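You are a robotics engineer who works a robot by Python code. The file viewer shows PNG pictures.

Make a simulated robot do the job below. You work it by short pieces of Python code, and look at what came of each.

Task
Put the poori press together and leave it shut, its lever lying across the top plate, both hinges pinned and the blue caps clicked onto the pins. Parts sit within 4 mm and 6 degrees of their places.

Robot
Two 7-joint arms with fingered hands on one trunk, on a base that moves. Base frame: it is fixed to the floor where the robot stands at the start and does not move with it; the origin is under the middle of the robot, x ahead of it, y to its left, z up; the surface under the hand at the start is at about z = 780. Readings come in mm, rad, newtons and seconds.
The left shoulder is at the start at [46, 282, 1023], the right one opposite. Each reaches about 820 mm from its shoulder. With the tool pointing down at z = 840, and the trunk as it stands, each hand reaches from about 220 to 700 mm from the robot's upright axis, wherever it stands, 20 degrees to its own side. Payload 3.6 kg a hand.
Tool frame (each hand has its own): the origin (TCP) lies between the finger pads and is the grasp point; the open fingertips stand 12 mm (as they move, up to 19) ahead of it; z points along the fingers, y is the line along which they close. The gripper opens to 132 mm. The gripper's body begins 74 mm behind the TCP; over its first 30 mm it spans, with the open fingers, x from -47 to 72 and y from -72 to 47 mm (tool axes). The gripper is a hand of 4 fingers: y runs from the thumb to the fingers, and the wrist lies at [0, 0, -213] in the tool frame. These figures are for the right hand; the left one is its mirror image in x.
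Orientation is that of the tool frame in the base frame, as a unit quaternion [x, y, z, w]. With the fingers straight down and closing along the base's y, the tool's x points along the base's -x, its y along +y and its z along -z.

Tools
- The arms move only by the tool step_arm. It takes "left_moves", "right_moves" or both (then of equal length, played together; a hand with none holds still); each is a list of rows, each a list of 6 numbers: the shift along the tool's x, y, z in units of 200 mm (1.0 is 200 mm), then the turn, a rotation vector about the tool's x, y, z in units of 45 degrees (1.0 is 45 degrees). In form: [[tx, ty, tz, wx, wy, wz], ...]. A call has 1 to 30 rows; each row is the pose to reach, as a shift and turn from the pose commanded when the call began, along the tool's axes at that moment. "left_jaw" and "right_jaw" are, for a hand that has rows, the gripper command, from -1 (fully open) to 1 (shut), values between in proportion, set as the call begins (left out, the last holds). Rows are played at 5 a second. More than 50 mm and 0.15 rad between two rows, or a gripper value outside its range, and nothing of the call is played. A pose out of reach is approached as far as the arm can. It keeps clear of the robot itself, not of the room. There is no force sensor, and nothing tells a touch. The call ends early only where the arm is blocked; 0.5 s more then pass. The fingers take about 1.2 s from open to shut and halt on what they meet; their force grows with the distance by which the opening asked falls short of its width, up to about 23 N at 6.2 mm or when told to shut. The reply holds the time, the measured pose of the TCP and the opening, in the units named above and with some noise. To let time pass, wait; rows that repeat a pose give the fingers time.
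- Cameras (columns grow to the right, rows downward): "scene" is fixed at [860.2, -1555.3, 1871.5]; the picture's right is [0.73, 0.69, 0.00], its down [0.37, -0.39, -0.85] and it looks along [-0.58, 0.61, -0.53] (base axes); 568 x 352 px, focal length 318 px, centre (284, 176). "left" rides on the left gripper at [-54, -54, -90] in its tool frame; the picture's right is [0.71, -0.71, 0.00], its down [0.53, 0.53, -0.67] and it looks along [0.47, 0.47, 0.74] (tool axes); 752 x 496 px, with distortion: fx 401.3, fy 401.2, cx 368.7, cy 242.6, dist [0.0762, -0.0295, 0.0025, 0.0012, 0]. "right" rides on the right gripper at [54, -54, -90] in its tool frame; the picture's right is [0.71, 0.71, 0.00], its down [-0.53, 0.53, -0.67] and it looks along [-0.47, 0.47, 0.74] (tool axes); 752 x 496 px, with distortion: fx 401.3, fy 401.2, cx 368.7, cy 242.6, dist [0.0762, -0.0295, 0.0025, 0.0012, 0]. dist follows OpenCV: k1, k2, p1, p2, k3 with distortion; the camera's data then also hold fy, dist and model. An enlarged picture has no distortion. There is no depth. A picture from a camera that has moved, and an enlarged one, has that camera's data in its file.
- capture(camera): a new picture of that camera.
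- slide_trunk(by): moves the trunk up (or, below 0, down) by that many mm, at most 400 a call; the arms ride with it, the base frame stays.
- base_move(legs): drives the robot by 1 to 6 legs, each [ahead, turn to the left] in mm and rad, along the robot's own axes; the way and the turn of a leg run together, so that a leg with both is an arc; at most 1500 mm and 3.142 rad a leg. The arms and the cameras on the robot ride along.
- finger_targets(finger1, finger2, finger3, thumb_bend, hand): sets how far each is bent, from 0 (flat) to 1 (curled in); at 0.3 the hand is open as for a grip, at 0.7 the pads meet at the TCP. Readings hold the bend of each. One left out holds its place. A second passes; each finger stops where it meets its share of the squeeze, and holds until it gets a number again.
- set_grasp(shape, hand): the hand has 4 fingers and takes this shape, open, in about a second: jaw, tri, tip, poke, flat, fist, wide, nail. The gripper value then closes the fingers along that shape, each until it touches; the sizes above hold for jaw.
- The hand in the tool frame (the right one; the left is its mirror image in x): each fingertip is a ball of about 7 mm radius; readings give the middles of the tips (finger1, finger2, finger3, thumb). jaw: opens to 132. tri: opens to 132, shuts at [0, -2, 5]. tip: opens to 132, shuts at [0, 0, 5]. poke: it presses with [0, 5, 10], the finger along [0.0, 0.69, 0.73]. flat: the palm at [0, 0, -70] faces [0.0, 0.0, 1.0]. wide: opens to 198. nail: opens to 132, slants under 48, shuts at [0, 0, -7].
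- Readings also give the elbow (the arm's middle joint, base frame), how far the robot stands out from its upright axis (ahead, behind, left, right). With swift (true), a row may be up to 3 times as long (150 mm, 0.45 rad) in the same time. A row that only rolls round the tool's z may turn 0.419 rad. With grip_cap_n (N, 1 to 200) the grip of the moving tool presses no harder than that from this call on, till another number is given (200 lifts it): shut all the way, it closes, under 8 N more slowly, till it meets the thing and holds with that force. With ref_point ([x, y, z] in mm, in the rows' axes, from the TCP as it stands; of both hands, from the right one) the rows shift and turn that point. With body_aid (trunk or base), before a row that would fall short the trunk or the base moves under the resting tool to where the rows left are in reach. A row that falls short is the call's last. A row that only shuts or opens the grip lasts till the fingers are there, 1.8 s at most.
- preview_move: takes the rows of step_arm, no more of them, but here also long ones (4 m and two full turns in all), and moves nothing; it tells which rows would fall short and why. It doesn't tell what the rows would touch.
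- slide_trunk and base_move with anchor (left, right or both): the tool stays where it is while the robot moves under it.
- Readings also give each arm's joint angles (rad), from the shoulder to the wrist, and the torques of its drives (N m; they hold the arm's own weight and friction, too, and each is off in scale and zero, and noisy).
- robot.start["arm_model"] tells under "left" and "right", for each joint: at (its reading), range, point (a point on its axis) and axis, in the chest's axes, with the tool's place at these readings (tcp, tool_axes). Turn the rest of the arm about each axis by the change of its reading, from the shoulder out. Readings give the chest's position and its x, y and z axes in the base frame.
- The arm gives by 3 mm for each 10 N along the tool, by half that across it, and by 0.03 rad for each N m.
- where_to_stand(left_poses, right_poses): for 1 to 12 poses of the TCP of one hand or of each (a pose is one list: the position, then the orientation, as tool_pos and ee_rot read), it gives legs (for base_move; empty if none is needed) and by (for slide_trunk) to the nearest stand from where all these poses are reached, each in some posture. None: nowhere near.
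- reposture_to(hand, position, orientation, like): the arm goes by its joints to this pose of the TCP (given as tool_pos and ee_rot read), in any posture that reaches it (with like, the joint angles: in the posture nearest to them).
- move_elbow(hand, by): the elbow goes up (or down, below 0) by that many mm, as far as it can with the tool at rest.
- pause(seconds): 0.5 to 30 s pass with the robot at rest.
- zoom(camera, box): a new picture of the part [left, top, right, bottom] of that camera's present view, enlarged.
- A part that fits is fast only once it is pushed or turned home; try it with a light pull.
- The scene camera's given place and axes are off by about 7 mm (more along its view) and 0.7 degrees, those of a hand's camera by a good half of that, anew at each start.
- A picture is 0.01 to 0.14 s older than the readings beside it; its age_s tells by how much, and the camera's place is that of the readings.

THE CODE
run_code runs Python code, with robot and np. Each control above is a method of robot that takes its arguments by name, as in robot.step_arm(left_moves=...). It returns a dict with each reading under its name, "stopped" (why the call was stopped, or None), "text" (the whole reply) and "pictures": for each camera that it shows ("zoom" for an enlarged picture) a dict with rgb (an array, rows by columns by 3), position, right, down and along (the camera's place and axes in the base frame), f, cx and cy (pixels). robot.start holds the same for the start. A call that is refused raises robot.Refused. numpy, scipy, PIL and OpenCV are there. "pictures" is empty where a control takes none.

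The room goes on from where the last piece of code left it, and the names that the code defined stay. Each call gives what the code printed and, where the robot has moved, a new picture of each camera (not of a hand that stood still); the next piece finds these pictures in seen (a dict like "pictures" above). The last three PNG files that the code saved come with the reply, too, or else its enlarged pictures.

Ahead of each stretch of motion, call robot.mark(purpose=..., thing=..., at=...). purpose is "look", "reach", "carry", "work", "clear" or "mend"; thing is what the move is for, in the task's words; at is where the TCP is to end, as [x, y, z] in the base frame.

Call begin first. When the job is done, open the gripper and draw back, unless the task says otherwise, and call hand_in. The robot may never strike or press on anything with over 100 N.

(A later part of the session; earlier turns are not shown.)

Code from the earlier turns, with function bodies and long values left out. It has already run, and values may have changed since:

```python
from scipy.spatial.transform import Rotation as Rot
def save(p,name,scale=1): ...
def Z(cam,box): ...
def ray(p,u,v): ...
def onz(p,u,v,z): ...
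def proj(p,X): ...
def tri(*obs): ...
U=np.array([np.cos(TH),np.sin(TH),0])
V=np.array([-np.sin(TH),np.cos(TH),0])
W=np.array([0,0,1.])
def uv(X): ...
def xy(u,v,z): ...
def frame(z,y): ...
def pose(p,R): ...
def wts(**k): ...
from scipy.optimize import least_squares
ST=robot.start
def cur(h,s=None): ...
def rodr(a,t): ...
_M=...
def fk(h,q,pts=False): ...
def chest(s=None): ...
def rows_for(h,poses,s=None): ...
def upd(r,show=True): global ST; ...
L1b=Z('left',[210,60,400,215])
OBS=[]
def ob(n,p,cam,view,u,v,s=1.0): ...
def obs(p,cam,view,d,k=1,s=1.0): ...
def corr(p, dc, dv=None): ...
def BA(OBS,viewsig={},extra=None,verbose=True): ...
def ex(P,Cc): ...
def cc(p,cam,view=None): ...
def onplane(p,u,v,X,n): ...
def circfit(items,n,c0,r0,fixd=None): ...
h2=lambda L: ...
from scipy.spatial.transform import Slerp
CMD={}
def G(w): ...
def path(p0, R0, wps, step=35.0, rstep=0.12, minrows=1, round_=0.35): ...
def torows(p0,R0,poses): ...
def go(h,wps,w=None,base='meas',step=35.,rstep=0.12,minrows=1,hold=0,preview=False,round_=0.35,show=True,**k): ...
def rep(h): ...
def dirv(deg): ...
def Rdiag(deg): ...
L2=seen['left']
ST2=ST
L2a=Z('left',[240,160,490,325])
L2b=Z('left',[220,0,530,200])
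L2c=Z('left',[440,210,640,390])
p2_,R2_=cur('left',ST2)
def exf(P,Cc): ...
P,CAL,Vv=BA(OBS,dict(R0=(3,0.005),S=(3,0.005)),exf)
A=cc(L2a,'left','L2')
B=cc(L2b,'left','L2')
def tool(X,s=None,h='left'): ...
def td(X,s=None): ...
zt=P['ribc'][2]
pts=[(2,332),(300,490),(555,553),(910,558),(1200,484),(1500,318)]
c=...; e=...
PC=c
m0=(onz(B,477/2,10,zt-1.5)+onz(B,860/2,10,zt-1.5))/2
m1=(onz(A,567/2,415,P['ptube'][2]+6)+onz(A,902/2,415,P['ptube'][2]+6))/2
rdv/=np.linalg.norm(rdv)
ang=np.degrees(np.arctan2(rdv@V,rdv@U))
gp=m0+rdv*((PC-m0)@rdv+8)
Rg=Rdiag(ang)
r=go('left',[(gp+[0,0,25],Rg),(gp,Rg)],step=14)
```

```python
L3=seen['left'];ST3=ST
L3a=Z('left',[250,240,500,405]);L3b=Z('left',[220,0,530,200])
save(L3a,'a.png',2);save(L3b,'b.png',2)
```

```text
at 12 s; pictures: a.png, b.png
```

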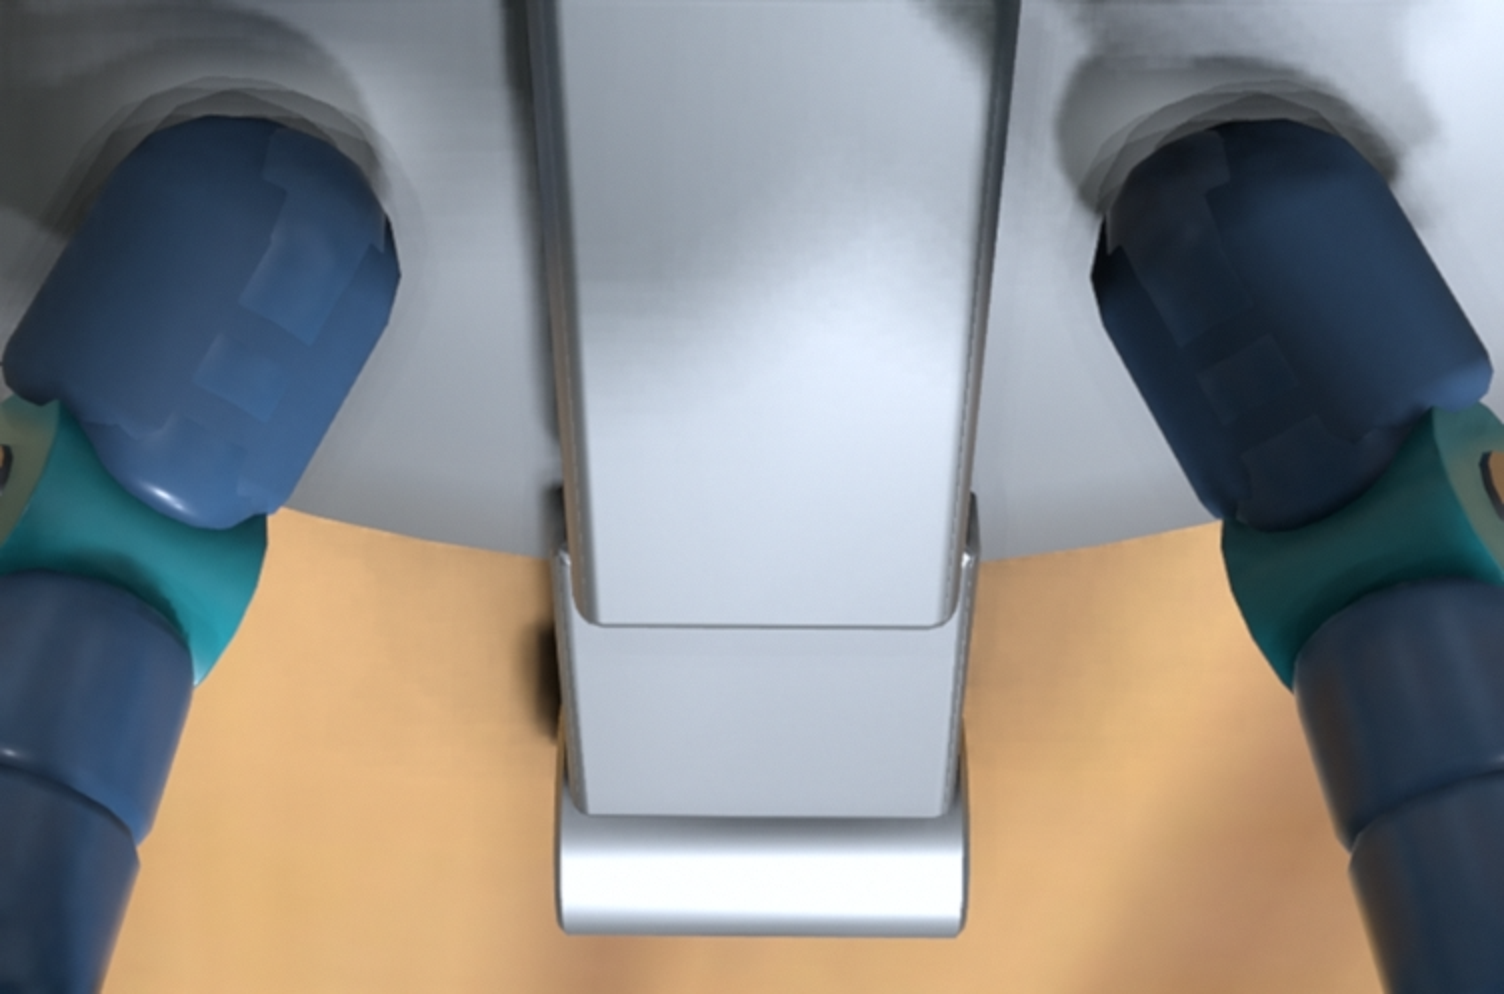

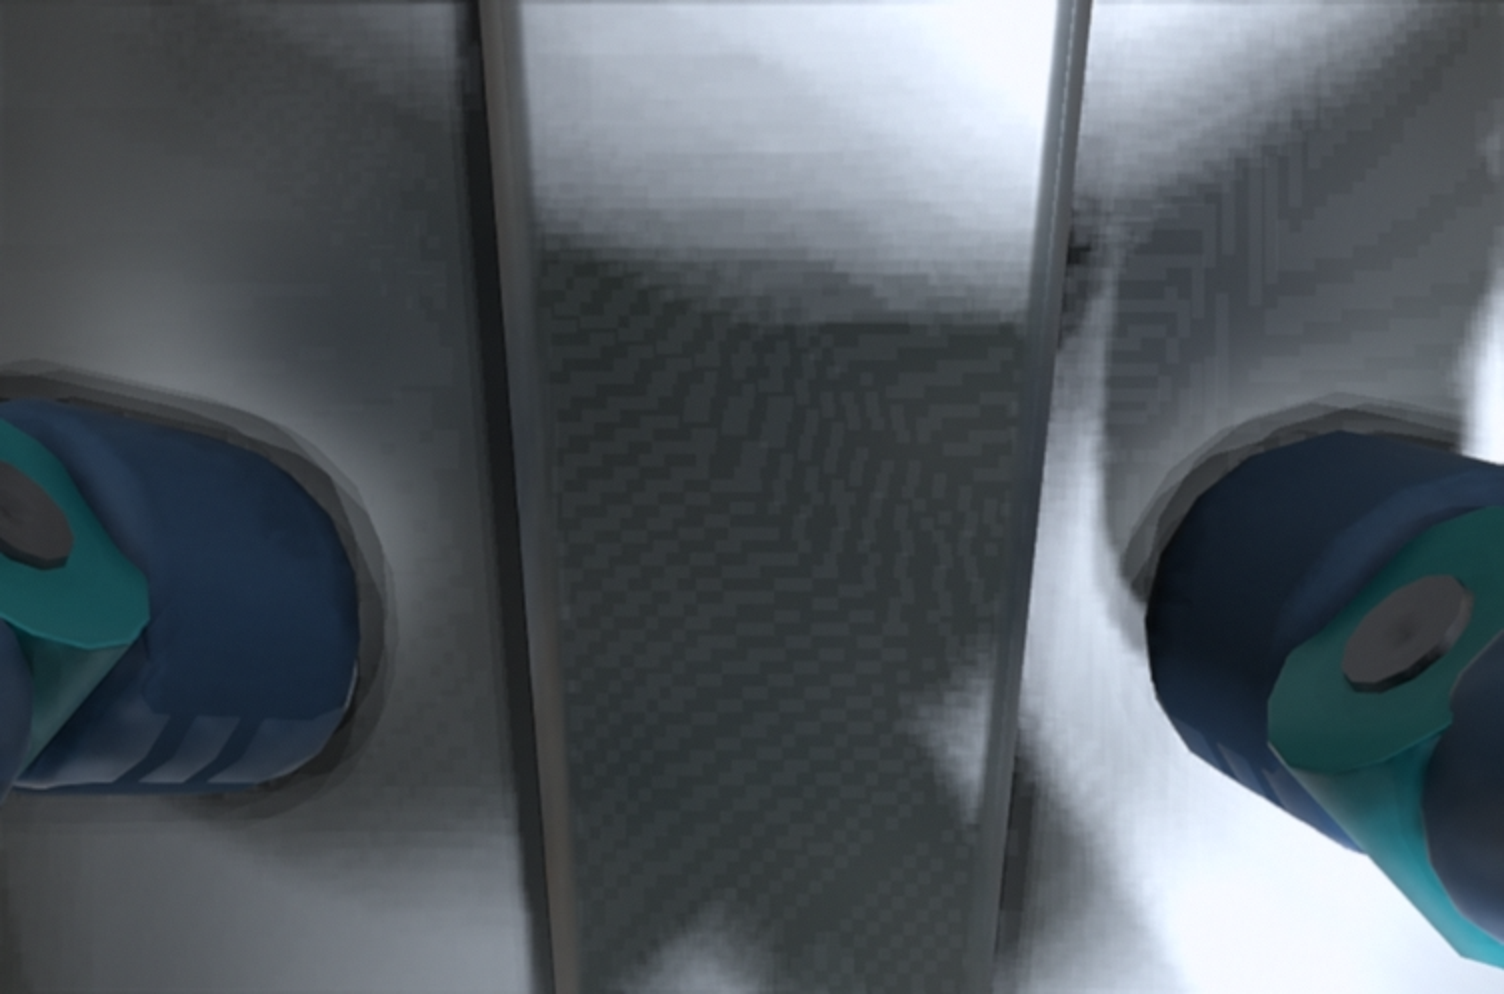

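```python
obs(L3a,'left','L3',dict(ribc=(949,625),ribd=(591,621),neck=(946,815),neck2=(581,812)),2,2)
P,CAL,Vv=BA(OBS,dict(R0=(3,0.005),S=(3,0.005)),exf)
print(td(P['ribc']),td(P['ribd']))
robot.mark(purpose='reach',thing='top plate',at=[float(x) for x in gp])
pc,Rc_=CMD['left']
r=go('left',[(pc-1.5*U,Rc_)],w=0,base='cmd',hold=5)
```

```text
bc1 [439.3  331.59 790.02]
bc2 [796.33 324.69 789.99]
cap1 [453.17 184.24 808.02]
cap2 [461.9  257.82 808.11]
lf [828.68 486.2  823.46]
ln [829.4  444.69 823.46]
ltube [723.13 202.09 806.24]
neck [549.9  222.55 807.49]
neck2 [576.   225.77 807.21]
p1tip [499.65 -36.16 803.49]
p2tip [579.64 -38.38 803.48]
ptube [546.99 229.52 803.18]
riba [570.79  61.72 813.67]
ribb [592.01  64.6  813.57]
ribc [555.78 189.96 813.83]
ribd [577.34 192.96 813.4 ]
tf [617.93 483.18 840.65]
tn [619.03 442.1  840.66]
left [0.98 0.66 5.92] [ 0.14 -0.72 -0.17]
right [ 0.29  1.28 -1.39] [ 0.46 -0.02  0.27]
scene [ 0.5 -1.   3. ] [ 0.3  -0.19 -0.31]
rms 0.5171959538009306 []
[54.79 14.5   0.51] [55.35 -7.25  0.95]
t 13.6 stopped None left uv [573.4  136.09 814.1 ] z [0.0, 0.0, -1.0] y [0.623, 0.782, 0.0] w 36.5 bend [0.59, 0.59, 0.6, 0.59]
  err [0.54 0.55 1.1 ] [ 0.    0.   -0.07]
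  tips [[-24.6, -0.1, 4.6], [0.3, 25.4, 5.1], [22.6, -0.7, 5.1], [-0.1, -22.6, 4.9]] 
  q [-0.784, 1.389, 0.852, 2.215, -1.576, 1.597, -0.325] tq [0.24, 7.62, 4.36, -0.58, -0.13, -0.16, 0.0] elbow [ 641.67  419.16 1021.4 ] chest [  55.85  371.16 1020.9 ]
at 14 s; pictures: scene, left
```

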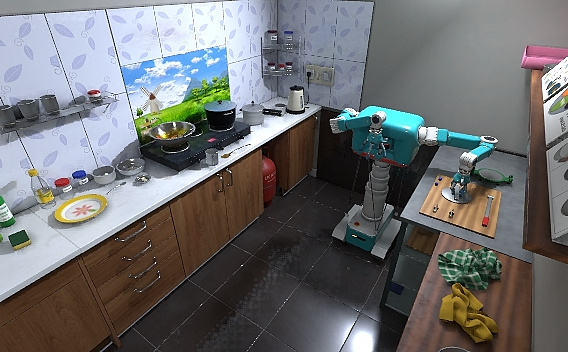

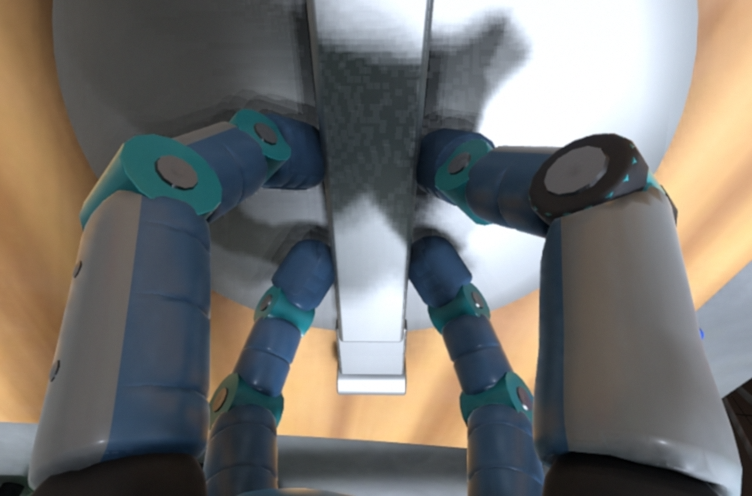

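```python
L4=seen['left'];ST4=ST
PRC=xy(723.9,468.6,0);PANG=0.8
robot.mark(purpose='carry',thing='top plate',at=[float(x) for x in PRC+8*U+835*W])
pc,Rc_=CMD['left']
r=go('left',[(pc+[0,0,22],Rc_)],base='cmd',step=9)
```

```text
t 14.9 stopped None left uv [573.93 136.7  836.1 ] z [-0.003, 0.003, -1.0] y [0.622, 0.783, 0.001] w 35.5 bend [0.6, 0.61, 0.62, 0.6]
  err [1.06 1.16 1.1 ] [0.2  0.16 0.04]
  tips [[-23.2, -0.7, 4.0], [0.0, 23.1, 3.8], [21.4, 0.3, 4.5], [-0.2, -21.0, 3.6]] 
  q [-0.775, 1.396, 0.922, 2.206, -1.525, 1.66, -0.325] tq [2.16, 8.97, 5.87, -0.99, -0.1, 0.02, 0.02] elbow [ 642.95  418.92 1024.  ] chest [  56.28  370.77 1020.8 ]
at 15 s; pictures: scene, left
```

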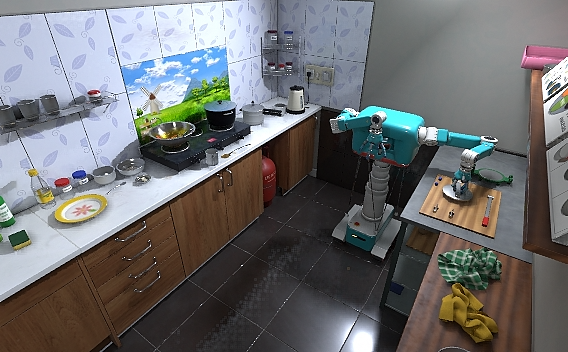

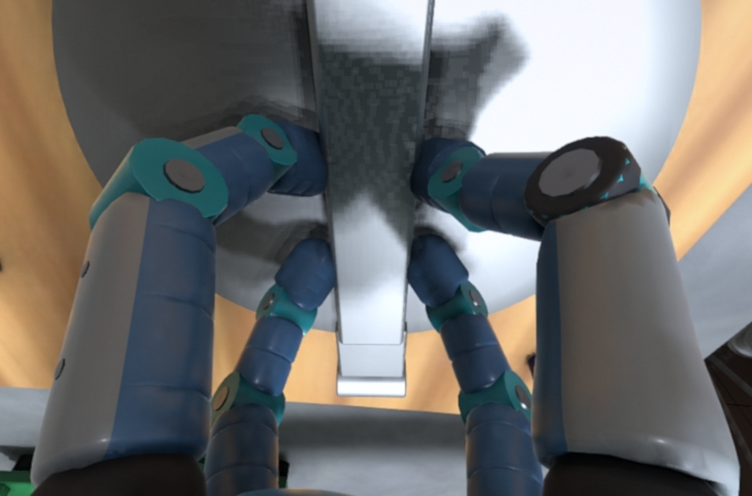

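```python
pc,Rc_=CMD['left']
Rp=Rdiag(PANG)
tg=PRC+8.0*dirv(PANG);tg[2]=858
w1=pc+[0,0,50]+ (tg-pc)*[.08,.08,0]; w2=tg+[0,0,38]+(pc-tg)*[.1,.1,0]
Rm=Slerp([0,1],Rot.from_matrix([Rc_,Rp]))
r=go('left',[(w1,Rm(0.06).as_matrix()),(w2,Rm(0.97).as_matrix()),(tg,Rp)],base='cmd',step=28,rstep=0.11)
```

```text
21 rows: left hand would fall short: row 19, 20, 21 (row 19: joint 1, 6, 7 at its end (1 is at the shoulder); short by 20.0 mm and 0.035 rad; another posture of the arm reaches the last pose; with body_aid the robot looks for a place from which the rows are in reach)
left fingertips at the last pose, as now bent (base frame): [[617.0, 583.0, 855.0], [649.0, 589.0, 855.0], [641.0, 620.0, 855.0], [612.0, 614.0, 855.0]]
at 15 s; pictures: scene
```

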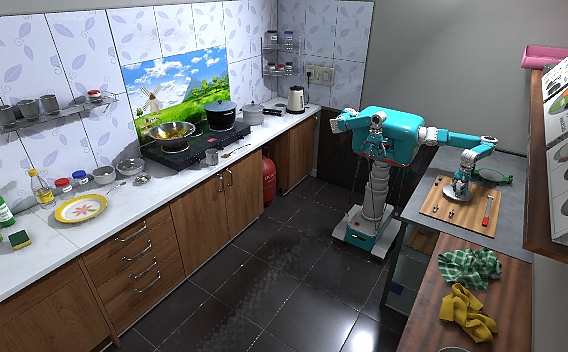

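```python
def ik(h,p,R,q0,s=None,fix=None,ch=None):
    c,C=ch or chest(s);pl=C.T@(p-c);Rl=C.T@R;rg=_M[h]['rg']
    def f(q):
        a,b=fk(h,q);r=list(a-pl)+list(200*Rot.from_matrix(b@Rl.T).as_rotvec())
        if fix is not None: r.append(100*(q[fix[0]]-fix[1]))
        else: r+=list(0.05*(q-q0))
        return r
    q0=np.clip(q0,rg[:,0]+1e-3,rg[:,1]-1e-3)
    s_=least_squares(f,q0,bounds=(rg[:,0],rg[:,1]),max_nfev=60)
    return s_.x,np.linalg.norm(s_.fun[:6])
def scan(h,p,R,n=40,ch=None,top=6):
    rg=_M[h]['rg'];rng=np.random.default_rng(0);out=[];c,C=ch or chest()
    for i in range(n):
        q,e=ik(h,p,R,rng.uniform(rg[:,0],rg[:,1]),ch=ch)
        if e<1:
            m=np.minimum(q-rg[:,0],rg[:,1]-q).min();out.append((m,q,uv(c+C@fk(h,q,True)[2][3])))
    out.sort(key=lambda x:-x[0])
    for m,q,e in out[:top]: print('  m %.2f'%m,q,'elbow',e.round())
    if not out: print('  none')
    return out
print('place');o=scan('left',tg-[0,0,23],Rp,60,top=25)
print(robot.preview_move(left_moves=rows_for('left',[(tg-[0,0,23],Rp)]))['text'])
```

```text
place
  m 0.76 [1.89 1.53 1.79 1.75 1.26 1.21 1.16] elbow [ 611.  224. 1142.]
  m 0.75 [1.86 1.53 1.81 1.75 1.27 1.22 1.15] elbow [ 611.  222. 1139.]
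  m 0.67 [1.71 1.51 1.89 1.76 1.32 1.28 1.13] elbow [ 614.  215. 1122.]
  m 0.62 [ 1.61  1.5   1.94  1.76 -1.79 -1.33 -2.02] elbow [ 616.  211. 1111.]
  m 0.61 [1.58 1.49 1.96 1.76 1.36 1.34 1.12] elbow [ 617.  210. 1107.]
  m 0.57 [ 2.4   1.55  1.49  1.75 -2.05 -1.01 -1.89] elbow [ 600.  253. 1189.]
  m 0.52 [1.4  1.45 2.05 1.76 1.43 1.44 1.1 ] elbow [ 620.  204. 1082.]
  m 0.51 [1.38 1.45 2.05 1.76 1.44 1.45 1.1 ] elbow [ 620.  204. 1079.]
  m 0.49 [ 1.31  1.43  2.08  1.77 -1.68 -1.49 -2.05] elbow [ 621.  202. 1069.]
  m 0.40 [1.13 1.37 2.14 1.77 1.54 1.6  1.08] elbow [ 623.  201. 1038.]
  m 0.24 [0.92 1.29 2.19 1.78 1.65 1.76 1.09] elbow [623. 206. 995.]
  m 0.24 [2.73 1.52 1.3  1.75 0.95 0.9  1.33] elbow [ 591.  278. 1215.]
  m 0.23 [ 2.73  1.52  1.3   1.75 -2.19 -0.89 -1.8 ] elbow [ 591.  279. 1215.]
  m 0.23 [-0.48  2.33 -1.8   1.83  0.93  0.94  1.36] elbow [ 583.  276. 1204.]
  m 0.23 [2.74 1.52 1.3  1.75 0.95 0.89 1.34] elbow [ 591.  280. 1216.]
  m 0.21 [-0.29  2.36 -1.91  1.83  0.81  0.87  1.43] elbow [ 577.  293. 1217.]
  m 0.20 [-0.95  2.32 -1.52  1.83 -1.99 -1.11 -1.9 ] elbow [ 594.  243. 1166.]
  m 0.18 [ 0.84  1.25  2.2   1.78 -1.45 -1.83 -2.05] elbow [623. 210. 979.]
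  m 0.18 [ 2.79  1.52  1.27  1.75 -2.22 -0.87 -1.79] elbow [ 590.  284. 1219.]
  m 0.18 [-0.1   2.39 -2.    1.82 -2.46 -0.81 -1.62] elbow [ 570.  312. 1229.]
  m 0.17 [ 0.82  1.25  2.21  1.79 -1.44 -1.84 -2.04] elbow [623. 211. 975.]
  m 0.15 [ 0.02  2.42 -2.06  1.82  0.57  0.77  1.6 ] elbow [ 564.  327. 1237.]
  m 0.11 [2.85 1.51 1.24 1.76 0.89 0.85 1.38] elbow [ 588.  290. 1224.]
  m 0.10 [-1.06  2.32 -1.46  1.83  1.19  1.14  1.23] elbow [ 596.  237. 1157.]
  m 0.07 [ 0.23  2.47 -2.14  1.81 -2.8  -0.72 -1.38] elbow [ 553.  357. 1247.]
left hand would fall short: row 1 (row 1: joint 1, 7 at its end (1 is at the shoulder); short by 28.0 mm and 0.122 rad; another posture of the arm reaches the last pose; with body_aid the robot looks for a place from which the rows are in reach)
left fingertips at the last pose, as now bent (base frame): [[617.0, 581.0, 830.0], [649.0, 588.0, 830.0], [641.0, 618.0, 830.0], [612.0, 612.0, 830.0]]
at 15 s; pictures: scene
```

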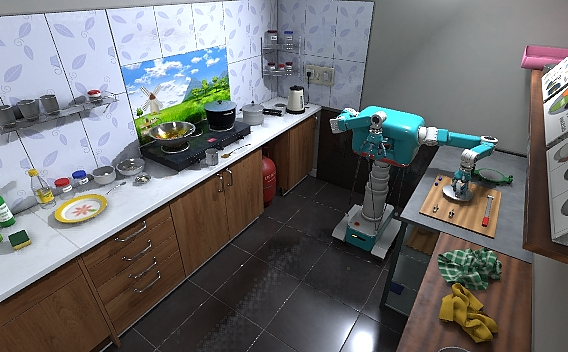

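```python
def best(h,p,R,q0,ch=None,n=13):
    rg=_M[h]['rg'];c,C=ch or chest();res=[]
    q,e=ik(h,p,R,np.array(q0),ch=ch)
    if e>1: return -e,q,None
    def f(x):
        a,b=fk(h,x);mid=(rg[:,0]+rg[:,1])/2;hw=(rg[:,1]-rg[:,0])/2
        m=np.minimum(x-rg[:,0],rg[:,1]-x)
        return np.r_[a-C.T@(p-c),200*Rot.from_matrix(b@(C.T@R).T).as_rotvec(),np.maximum(0,0.6-m)**2*3]
    s=least_squares(f,np.clip(q,rg[:,0]+1e-3,rg[:,1]-1e-3),bounds=(rg[:,0],rg[:,1]),max_nfev=150);q=s.x
    return np.minimum(q-rg[:,0],rg[:,1]-q).min(),q,uv(c+C@fk(h,q,True)[2][3]).round()
qn=np.array(ST['left_joint angles']);c,C=chest();hdg=ST['robot x, y, heading'][2];FW=np.array([np.cos(hdg),np.sin(hdg),0])
T={'plate':(xy(732,469,835),Rdiag(0.8),qn+[0,0,0,-.4,0,0,-2.2]),'plateHi':(xy(732,469,890),Rdiag(0.8),qn+[0,0,0,-.4,0,0,-2.2]),'pin2':(xy(580,-108,806),Rdiag(90),qn+[1,0,0,-1.4,0,0,0]),'pin1':(xy(500,-106,806),Rdiag(90),qn+[1,0,0,-1.4,0,0,0]),
 'far':(xy(830,425,829),Rdiag(91),qn+[0,0,0,-.8,0,0,-1]),'near':(xy(619,425,846),Rdiag(91),qn+[0,0,0,0,0,0,-1]),'leverpick':(xy(750,70,805),Rdiag(95),qn+[0,0,0,-1,0,0,0]),'lever':(xy(750,469,850),Rdiag(181),qn+[0,0,0,-.4,0,0,0.5])}
for back in (0,70,130,200,260):
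    print('back',back)
    for k,(p,R,q0) in T.items():
        m,q,e=best('left',p,R,q0,ch=(c-FW*back,C));print('  ',k,'%.2f'%m,q,e)
```

```text
back 0
   plate -35.49 [-1.15  0.62  1.38  1.93 -1.75  1.85 -3.  ] None
   plateHi -34.11 [-1.15  0.67  1.55  1.9  -1.67  2.   -3.  ] None
   pin2 0.54 [ 1.07  1.48 -1.02  1.4  -1.49  1.47 -0.57] [ 612.  178. 1046.]
   pin1 0.55 [ 1.17  1.44 -1.11  1.61 -1.5   1.45 -0.32] [ 603.  163. 1050.]
   far 0.17 [-0.97  0.91  1.35  1.39 -1.84  1.84 -1.78] [577. 549. 974.]
   near 0.03 [-1.12  0.43  1.48  2.32 -1.61  1.96 -1.32] [453. 637. 952.]
   leverpick 0.60 [-0.53  1.67  0.41  1.39 -1.4   1.41 -0.96] [ 649.  338. 1060.]
   lever 0.07 [-1.08  0.65  1.47  1.75 -1.76  1.93 -0.14] [514. 607. 967.]
back 70
   plate -3.04 [-1.15  0.74  1.33  1.91 -1.66  1.77 -3.  ] None
   plateHi -1.01 [-1.15  0.78  1.49  1.88 -1.6   1.93 -3.  ] None
   pin2 0.53 [ 1.32  1.25 -1.27  1.   -1.45  1.47 -0.73] [ 568.  180. 1044.]
   pin1 0.55 [ 1.36  1.24 -1.29  1.24 -1.46  1.46 -0.47] [ 563.  175. 1048.]
   far 0.21 [-0.93  1.01  1.25  1.43 -1.79  1.8  -1.61] [601. 591. 982.]
   near 0.08 [-1.08  0.64  1.39  2.36 -1.58  1.92 -1.05] [514. 677. 962.]
   leverpick 0.57 [ 0.38  1.68 -0.47  1.2  -1.39  1.43 -0.97] [ 645.  337. 1052.]
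   lever 0.10 [-1.05  0.77  1.4   1.82 -1.72  1.9   0.07] [546. 654. 973.]
back 130
   plate 0.13 [-1.01  0.84  1.29  1.92 -1.7   1.85 -2.87] [568. 695. 973.]
   plateHi 0.07 [-1.07  0.91  1.44  1.89 -1.59  1.94 -2.85] [ 577.  691. 1000.]
   pin2 -3.74 [ 1.46  0.84 -1.26  0.19 -1.53  1.53 -1.1 ] None
   pin1 0.56 [ 1.51  0.99 -1.49  0.76 -1.34  1.44 -0.69] [ 500.  182. 1049.]
   far 0.25 [-0.89  1.13  1.16  1.42 -1.74  1.76 -1.48] [622. 620. 992.]
   near 0.13 [-1.02  0.84  1.3   2.35 -1.57  1.87 -0.85] [566. 697. 973.]
   leverpick 0.55 [ 0.95  1.55 -1.    0.94 -1.39  1.46 -1.04] [ 628.  331. 1044.]
   lever 0.14 [-1.01  0.89  1.33  1.84 -1.69  1.87  0.24] [577. 686. 981.]
back 200
   plate 0.20 [-0.95  1.02  1.19  1.89 -1.67  1.81 -2.7 ] [606. 722. 984.]
   plateHi 0.11 [-1.01  1.08  1.35  1.87 -1.57  1.89 -2.69] [ 613.  716. 1011.]
   pin2 -47.57 [ 1.43  0.77 -0.74  0.19 -2.05  1.41 -1.06] None
   pin1 -29.41 [ 1.51  0.68 -1.15  0.19 -1.67  1.44 -0.94] None
   far 0.31 [-0.82  1.29  1.01  1.36 -1.67  1.69 -1.37] [ 644.  644. 1009.]
   near 0.20 [-0.94  1.08  1.17  2.27 -1.56  1.8  -0.67] [616. 707. 992.]
   leverpick -3.99 [ 1.29  1.14 -1.09  0.2  -1.57  1.53 -1.33] None
   lever 0.18 [-0.95  1.06  1.23  1.81 -1.66  1.82  0.39] [612. 714. 993.]
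back 260
   plate 0.26 [-0.88  1.18  1.08  1.83 -1.64  1.75 -2.59] [634. 737. 998.]
   plateHi 0.16 [-0.95  1.24  1.25  1.8  -1.55  1.85 -2.58] [ 638.  731. 1024.]
   pin2 -86.35 [ 1.43  0.72 -0.53  0.19 -2.27  1.29 -1.04] None
   pin1 -69.39 [ 1.49  0.64 -0.91  0.19 -1.92  1.32 -0.92] None
   far 0.40 [-0.73  1.46  0.82  1.26 -1.57  1.61 -1.31] [ 657.  657. 1031.]
   near 0.28 [-0.85  1.28  1.04  2.17 -1.54  1.73 -0.58] [ 645.  710. 1013.]
   leverpick -34.26 [ 1.33  1.08 -1.14  0.19 -1.57  1.42 -1.27] None
   lever 0.24 [-0.89  1.22  1.12  1.75 -1.62  1.77  0.5 ] [ 637.  730. 1008.]
at 15 s; pictures: none, as the robot has not moved
```

```python
bx=np.array(ST['robot x, y, heading'][:2]+[0])
def chest_at(back,turn,up):
    Rz=Rot.from_rotvec([0,0,np.radians(turn)]).as_matrix();Rh=Rot.from_rotvec([0,0,np.radians(turn/2)]).as_matrix()
    return bx-Rh@FW*back+Rz@(c-bx)+[0,0,up],Rz@C
for back,turn,up in [(70,0,100),(0,15,0),(0,15,100),(20,15,60),(0,20,60),(-20,25,60),(20,15,160)]:
    print(back,turn,up,' '.join('%s %.2f'%(k,best('left',p,R,q0,ch=chest_at(back,turn,up))[0]) for k,(p,R,q0) in T.items()))
```

```text
70 0 100 plate -4.05 plateHi -4.01 pin2 0.57 pin1 0.57 far 0.36 near 0.18 leverpick 0.60 lever 0.23
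0 15 0 plate -2.00 plateHi 0.00 pin2 0.56 pin1 0.58 far 0.31 near 0.15 leverpick 0.55 lever 0.17
0 15 100 plate -1.06 plateHi -1.99 pin2 0.57 pin1 0.58 far 0.48 near 0.19 leverpick 0.58 lever 0.31
20 15 60 plate 0.01 plateHi 0.03 pin2 0.57 pin1 0.57 far 0.44 near 0.17 leverpick 0.56 lever 0.28
0 20 60 plate 0.02 plateHi 0.03 pin2 0.58 pin1 0.59 far 0.50 near 0.18 leverpick 0.56 lever 0.31
-20 25 60 plate 0.03 plateHi 0.04 pin2 0.58 pin1 0.58 far 0.58 near 0.19 leverpick 0.57 lever 0.36
20 15 160 plate 0.02 plateHi 0.01 pin2 0.33 pin1 0.58 far 0.60 near 0.27 leverpick 0.59 lever 0.41
at 15 s; pictures: none, as the robot has not moved
```

```python
for back,turn,up in [(100,0,0),(115,0,0)]:
    print(back,' '.join('%s %.2f'%(k,best('left',p,R,q0,ch=chest_at(back,turn,up))[0]) for k,(p,R,q0) in T.items()))
pc,Rc_=CMD['left']
r=go('left',[(pc+[0,0,48],Rc_)],base='cmd',step=20)
def basego(legs,**k):
    b0=ST['robot x, y, heading'];r=upd(robot.base_move(legs=legs,**k),False);b1=ST['robot x, y, heading']
    Rz=Rot.from_rotvec([0,0,b1[2]-b0[2]]).as_matrix()
    for h in list(CMD):
        p,R=CMD[h];CMD[h]=(np.array([b1[0],b1[1],0])+Rz@(p-np.array([b0[0],b0[1],0])),Rz@R)
    print('base',b1,uv([b1[0],b1[1],0]),np.degrees(b1[2])-11,r['stopped']);return r
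r=basego([[-110,0]]);rep('left')
```

```text
100 plate 0.05 plateHi 0.05 pin2 0.55 pin1 0.55 far 0.22 near 0.10 leverpick 0.56 lever 0.12
115 plate 0.09 plateHi 0.06 pin2 0.49 pin1 0.57 far 0.23 near 0.12 leverpick 0.55 lever 0.13
t 16.1 stopped None left uv [572.25 139.06 884.1 ] z [0.001, 0.002, -1.0] y [0.625, 0.781, 0.002] w 35.5 bend [0.6, 0.61, 0.62, 0.6]
  err [-0.62  3.52  1.1 ] [ 0.1  -0.05 -0.18]
  tips [[-23.2, -0.7, 4.0], [0.0, 23.1, 3.8], [21.4, 0.3, 4.5], [-0.2, -21.0, 3.6]] 
  q [-0.738, 1.412, 1.044, 2.187, -1.436, 1.792, -0.309] tq [1.8, 8.47, 5.74, -1.11, -0.22, -0.02, 0.02] elbow [ 644.14  411.96 1034.3 ] chest [  56.74  372.62 1026.3 ]
base [-34.9, 504.2, -1.417] [ 61.95 501.6    0.  ] -92.18811957003766 None
t 17.8 stopped None left uv [578.37 247.08 883.5 ] z [-0.001, 0.003, -1.0] y [0.625, 0.781, 0.001] w 35.5 bend [0.6, 0.61, 0.62, 0.6]
  err [-1.36 -1.08  0.5 ] [ 0.15  0.06 -0.24]
  tips [[-23.2, -0.7, 4.0], [0.0, 23.1, 3.8], [21.4, 0.3, 4.5], [-0.2, -21.0, 3.6]] 
  q [-0.738, 1.412, 1.042, 2.187, -1.436, 1.791, -0.311] tq [1.98, 9.04, 5.92, -1.25, -0.16, 0.05, 0.04] elbow [ 648.62  518.87 1032.4 ] chest [  61.26  480.74 1025.2 ]
at 18 s; pictures: scene, right, left
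```

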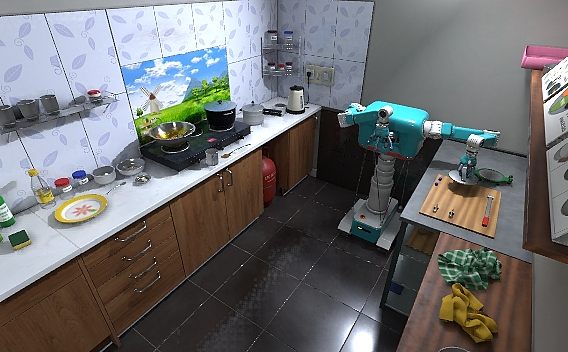

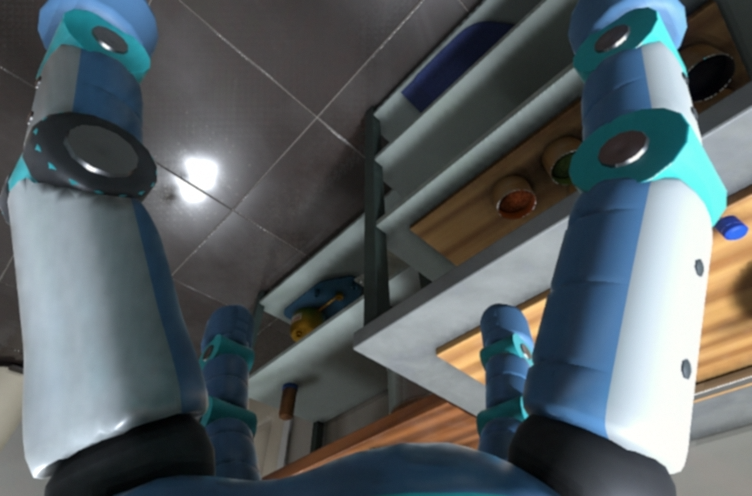

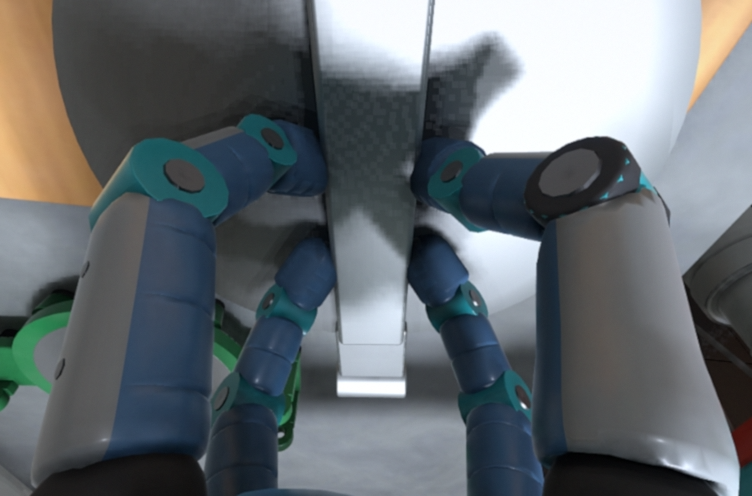

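```python
pc,Rc_=CMD['left']
tg=PRC+8.0*dirv(PANG);tg[2]=860
w2=tg+[0,0,24]+(pc-tg)*[.06,.06,0]
Rm=Slerp([0,1],Rot.from_matrix([Rc_,Rp]))
r=go('left',[(w2,Rm(0.97).as_matrix()),(tg,Rp)],base='cmd',step=24,rstep=0.12)
```

```text
t 21.8 stopped None left uv [729.38 469.45 859.9 ] z [-0.006, 0.005, -1.0] y [0.716, -0.698, -0.007] w 35.4 bend [0.61, 0.61, 0.62, 0.6]
  err [-2.52  0.74 -0.1 ] [ 0.26  0.32 -0.08]
  tips [[-23.2, -0.7, 4.0], [0.0, 23.1, 3.8], [21.4, 0.3, 4.5], [-0.2, -21.0, 3.6]] 
  q [-1.009, 0.813, 1.377, 1.925, -1.693, 1.941, -2.906] tq [-7.06, 8.58, 6.23, 0.89, -0.05, 0.14, 0.1] elbow [557.13 682.33 978.9 ] chest [  61.33  481.65 1029.2 ]
at 22 s; pictures: scene, left
```

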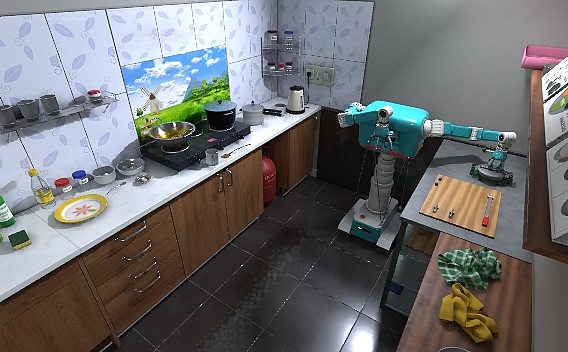

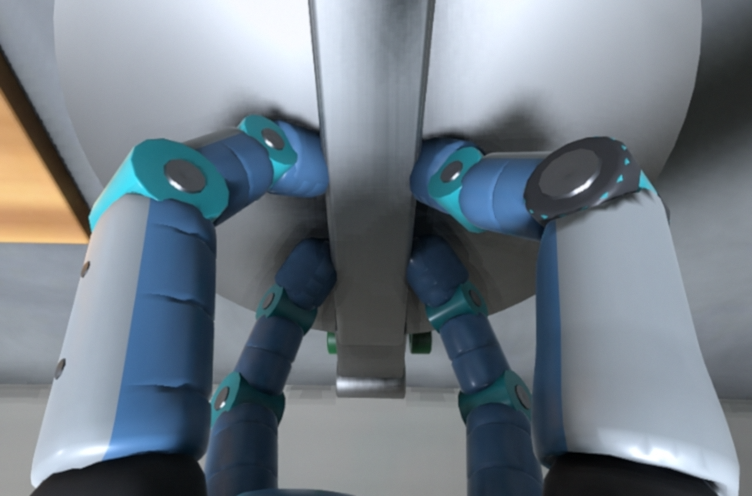

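```python
L5=seen['left'];ST5=ST
L5a=Z('left',[310,315,440,405])
S5=Z('scene',[465,150,525,195])
save(L5a,'a.png',2);save(S5,'b.png',2)
for i in range(4):
    r_=robot.capture(camera='left');print(r_.keys() if i==0 else '',r_['pictures']['left']['position'],r_.get('left_tool_pos'))
print(L5['position'],L5a['position'],{k:v for k,v in L5a.items() if k!='rgb'})
```

```text
dict_keys(['stopped', 'text', 'taken', 'pictures']) [552.8 583.3 950.2] None
 [552.8 583.3 950.2] None
 [552.8 583.3 950.2] None
 [552.8 583.3 950.2] None
[552.8 583.3 950.2] [552.8 583.3 950.2] {'position': array([552.8, 583.3, 950.2]), 'right': array([-0.2 ,  0.98,  0.  ]), 'down': array([0.73, 0.15, 0.67]), 'along': array([ 0.65,  0.14, -0.75]), 'f': 2260.8, 'cx': 341.1, 'cy': -405.0, 'age_s': 0.036}
at 22 s; pictures: a.png, b.png
```

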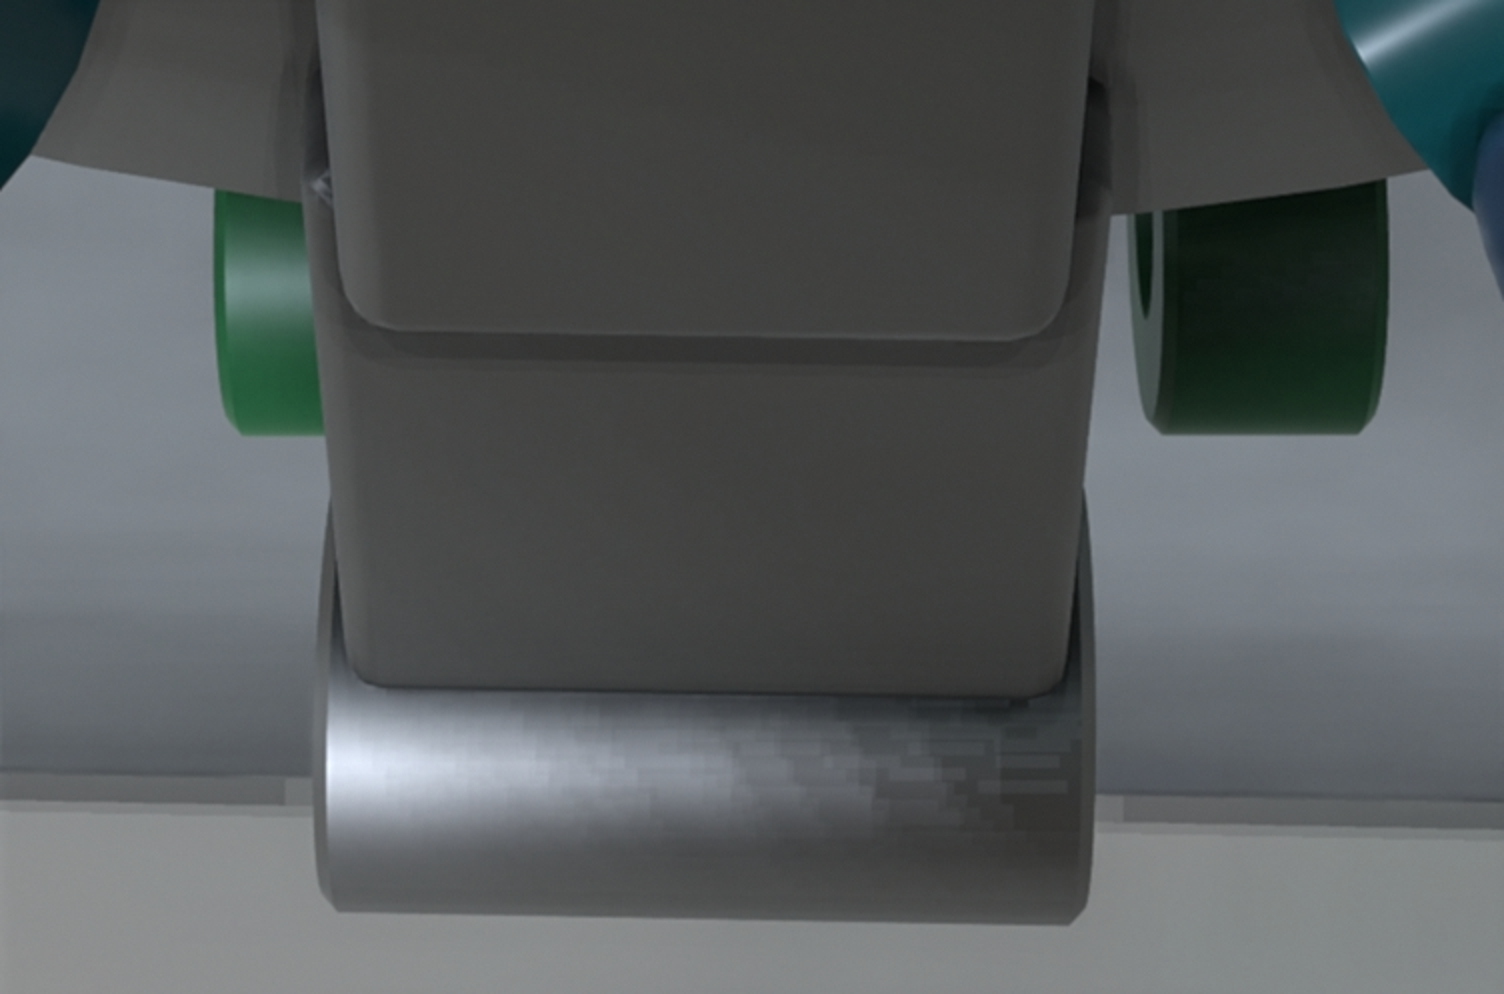

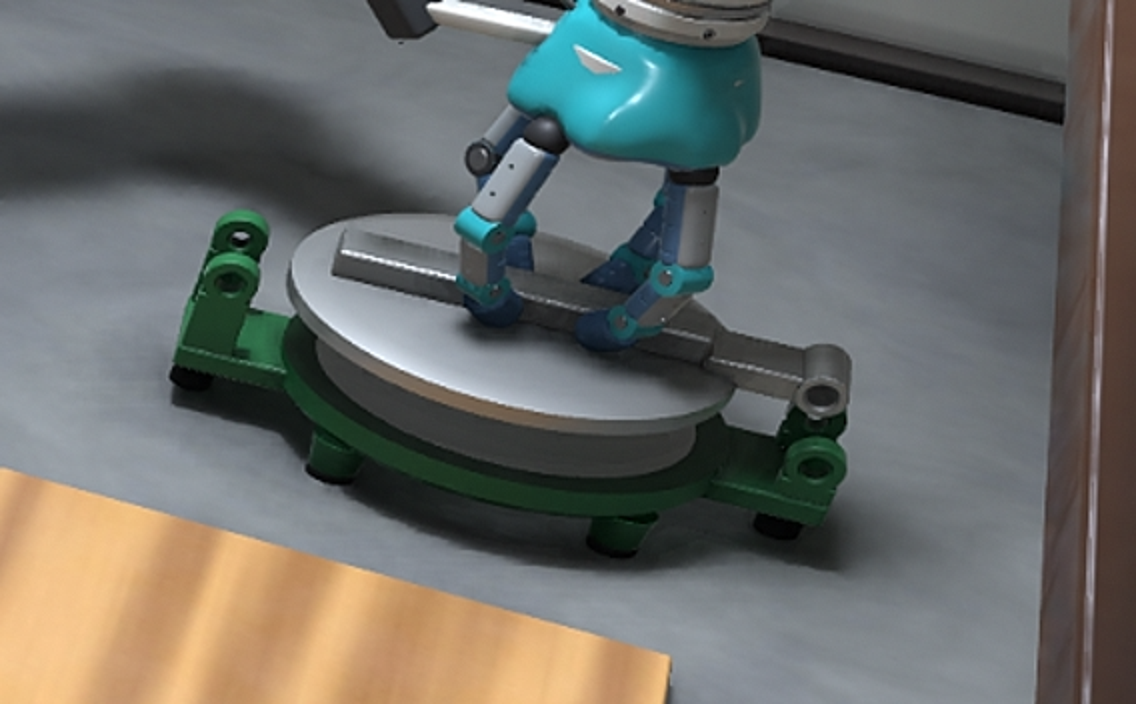

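```python
def tangent_axis(p,a,b,Rr,z,side):
    # horizontal cylinder (radius Rr, axis height z) whose silhouette passes pixels a,b; returns two axis points
    o,d1=ray(p,*a);_,d2=ray(p,*b);n=np.cross(d1,d2);n/=np.linalg.norm(n)
    if n[2]<0:n=-n
    o2=o-side*Rr*n
    return [o2+d*(z-o2[2])/d[2] for d in (d1,d2)]
A=cc(L5a,'left')
e=tangent_axis(A,(243/2,435/2),(1360/2,434/2),9,823.5,1);print('ear axis',[uv(x) for x in e])
print('ear faces',[uv(onz(A,u/2,v/2,823.5+6.5)) for u,v in [(213,250),(1388,250),(1163,270)]])
zt=cur('left')[0][2]-10.2
t=tangent_axis(A,(340/2,911/2),(1070/2,925/2),8.9,zt,1);print('tube axis',[uv(x) for x in t],zt)
print('tube faces',[uv(onz(A,u/2,v/2,zt+5)) for u,v in [(312,745),(1096,760)]])
print('rib',[uv(onz(A,u/2,v/2,zt+9)) for u,v in [(317,10),(1093,10)]],[uv(onz(cc(L5,'left'),u,v,zt+9)) for u,v in [(308,3),(434,3)]])
s=cc(S5,'scene','S')
print('scene tube',uv(onz(s,822/2,396/2,zt)),'ear',uv(onz(s,815/2,467/2,823.5)))
```

```text
ear axis [array([831.17, 448.87, 823.5 ]), array([830.12, 499.18, 823.5 ])]
ear faces [array([823.47, 448.29, 830.  ]), array([822.52, 499.26, 830.  ]), array([824.17, 489.64, 830.  ])]
tube axis [array([824.37, 455.43, 849.7 ]), array([824.85, 484.4 , 849.7 ])] 849.6999999999999
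tube faces [array([820.96, 454.4 , 854.7 ]), array([821.44, 485.02, 854.7 ])]
rib [array([770.1 , 457.17, 858.7 ]), array([769.68, 481.11, 858.7 ])] [array([675.85, 456.22, 858.7 ]), array([675.65, 479.89, 858.7 ])]
scene tube [822.61 452.16 849.7 ] ear [829.06 443.8  823.5 ]
at 22 s; pictures: none, as the robot has not moved
```

```python
def Rax(ax,deg): return Rot.from_rotvec(np.array(ax)/np.linalg.norm(ax)*np.radians(deg)).as_matrix()
def nudge(h,du=0,dv=0,dz=0,rot=None,about=None,**k):
    pc,Rc_=CMD[h];Rn=Rc_ if rot is None else rot@Rc_
    p=pc if (about is None or rot is None) else about+rot@(pc-about)
    return go(h,[(p+xy(du,dv,dz),Rn)],base='cmd',**k)
r=nudge('left',6.3,3.7,-7,Rax(W,0.3),step=6)
L6=seen['left'] if False else r['pictures']['left'];ST6=ST
L6a=Z('left',[310,315,440,405]);S6=Z('scene',[492,165,522,195])
save(L6a,'a.png',2);save(S6,'b.png',2)
```

```text
t 23.6 stopped None left uv [733.89 472.75 853.8 ] z [-0.006, 0.005, -1.0] y [0.716, -0.698, -0.007] w 35.4 bend [0.61, 0.61, 0.62, 0.6]
  err [-4.31  0.34  0.8 ] [ 0.26  0.32 -0.38]
  tips [[-23.2, -0.7, 4.0], [0.0, 23.1, 3.8], [21.4, 0.3, 4.5], [-0.2, -21.0, 3.6]] 
  q [-1.005, 0.81, 1.36, 1.901, -1.71, 1.925, -2.932] tq [-7.22, 8.4, 6.22, 0.68, -0.11, 0.1, 0.05] elbow [559.82 682.52 972.9 ] chest [  61.31  481.55 1029.2 ]
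Traceback (most recent call last):
  File "code27", line 8, in <module>
    L6=seen['left'] if False else r['pictures']['left'];ST6=ST
                                  ~~~~~~~~~~~~~^^^^^^^^
KeyError: 'left'
at 24 s; pictures: scene, left
```

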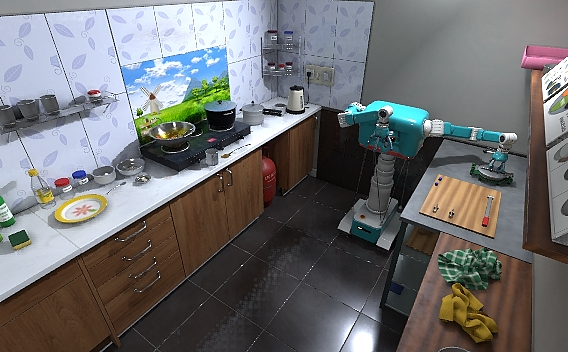

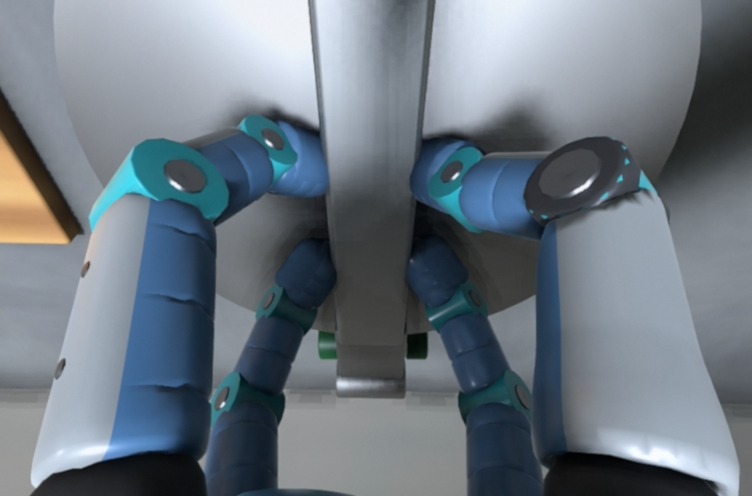

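```python
L6=seen['left'];ST6=ST
L6a=Z('left',[310,315,440,405]);S6=Z('scene',[492,165,522,195])
save(L6a,'a.png',2);save(S6,'b.png',2)
```

```text
at 24 s; pictures: a.png, b.png
```

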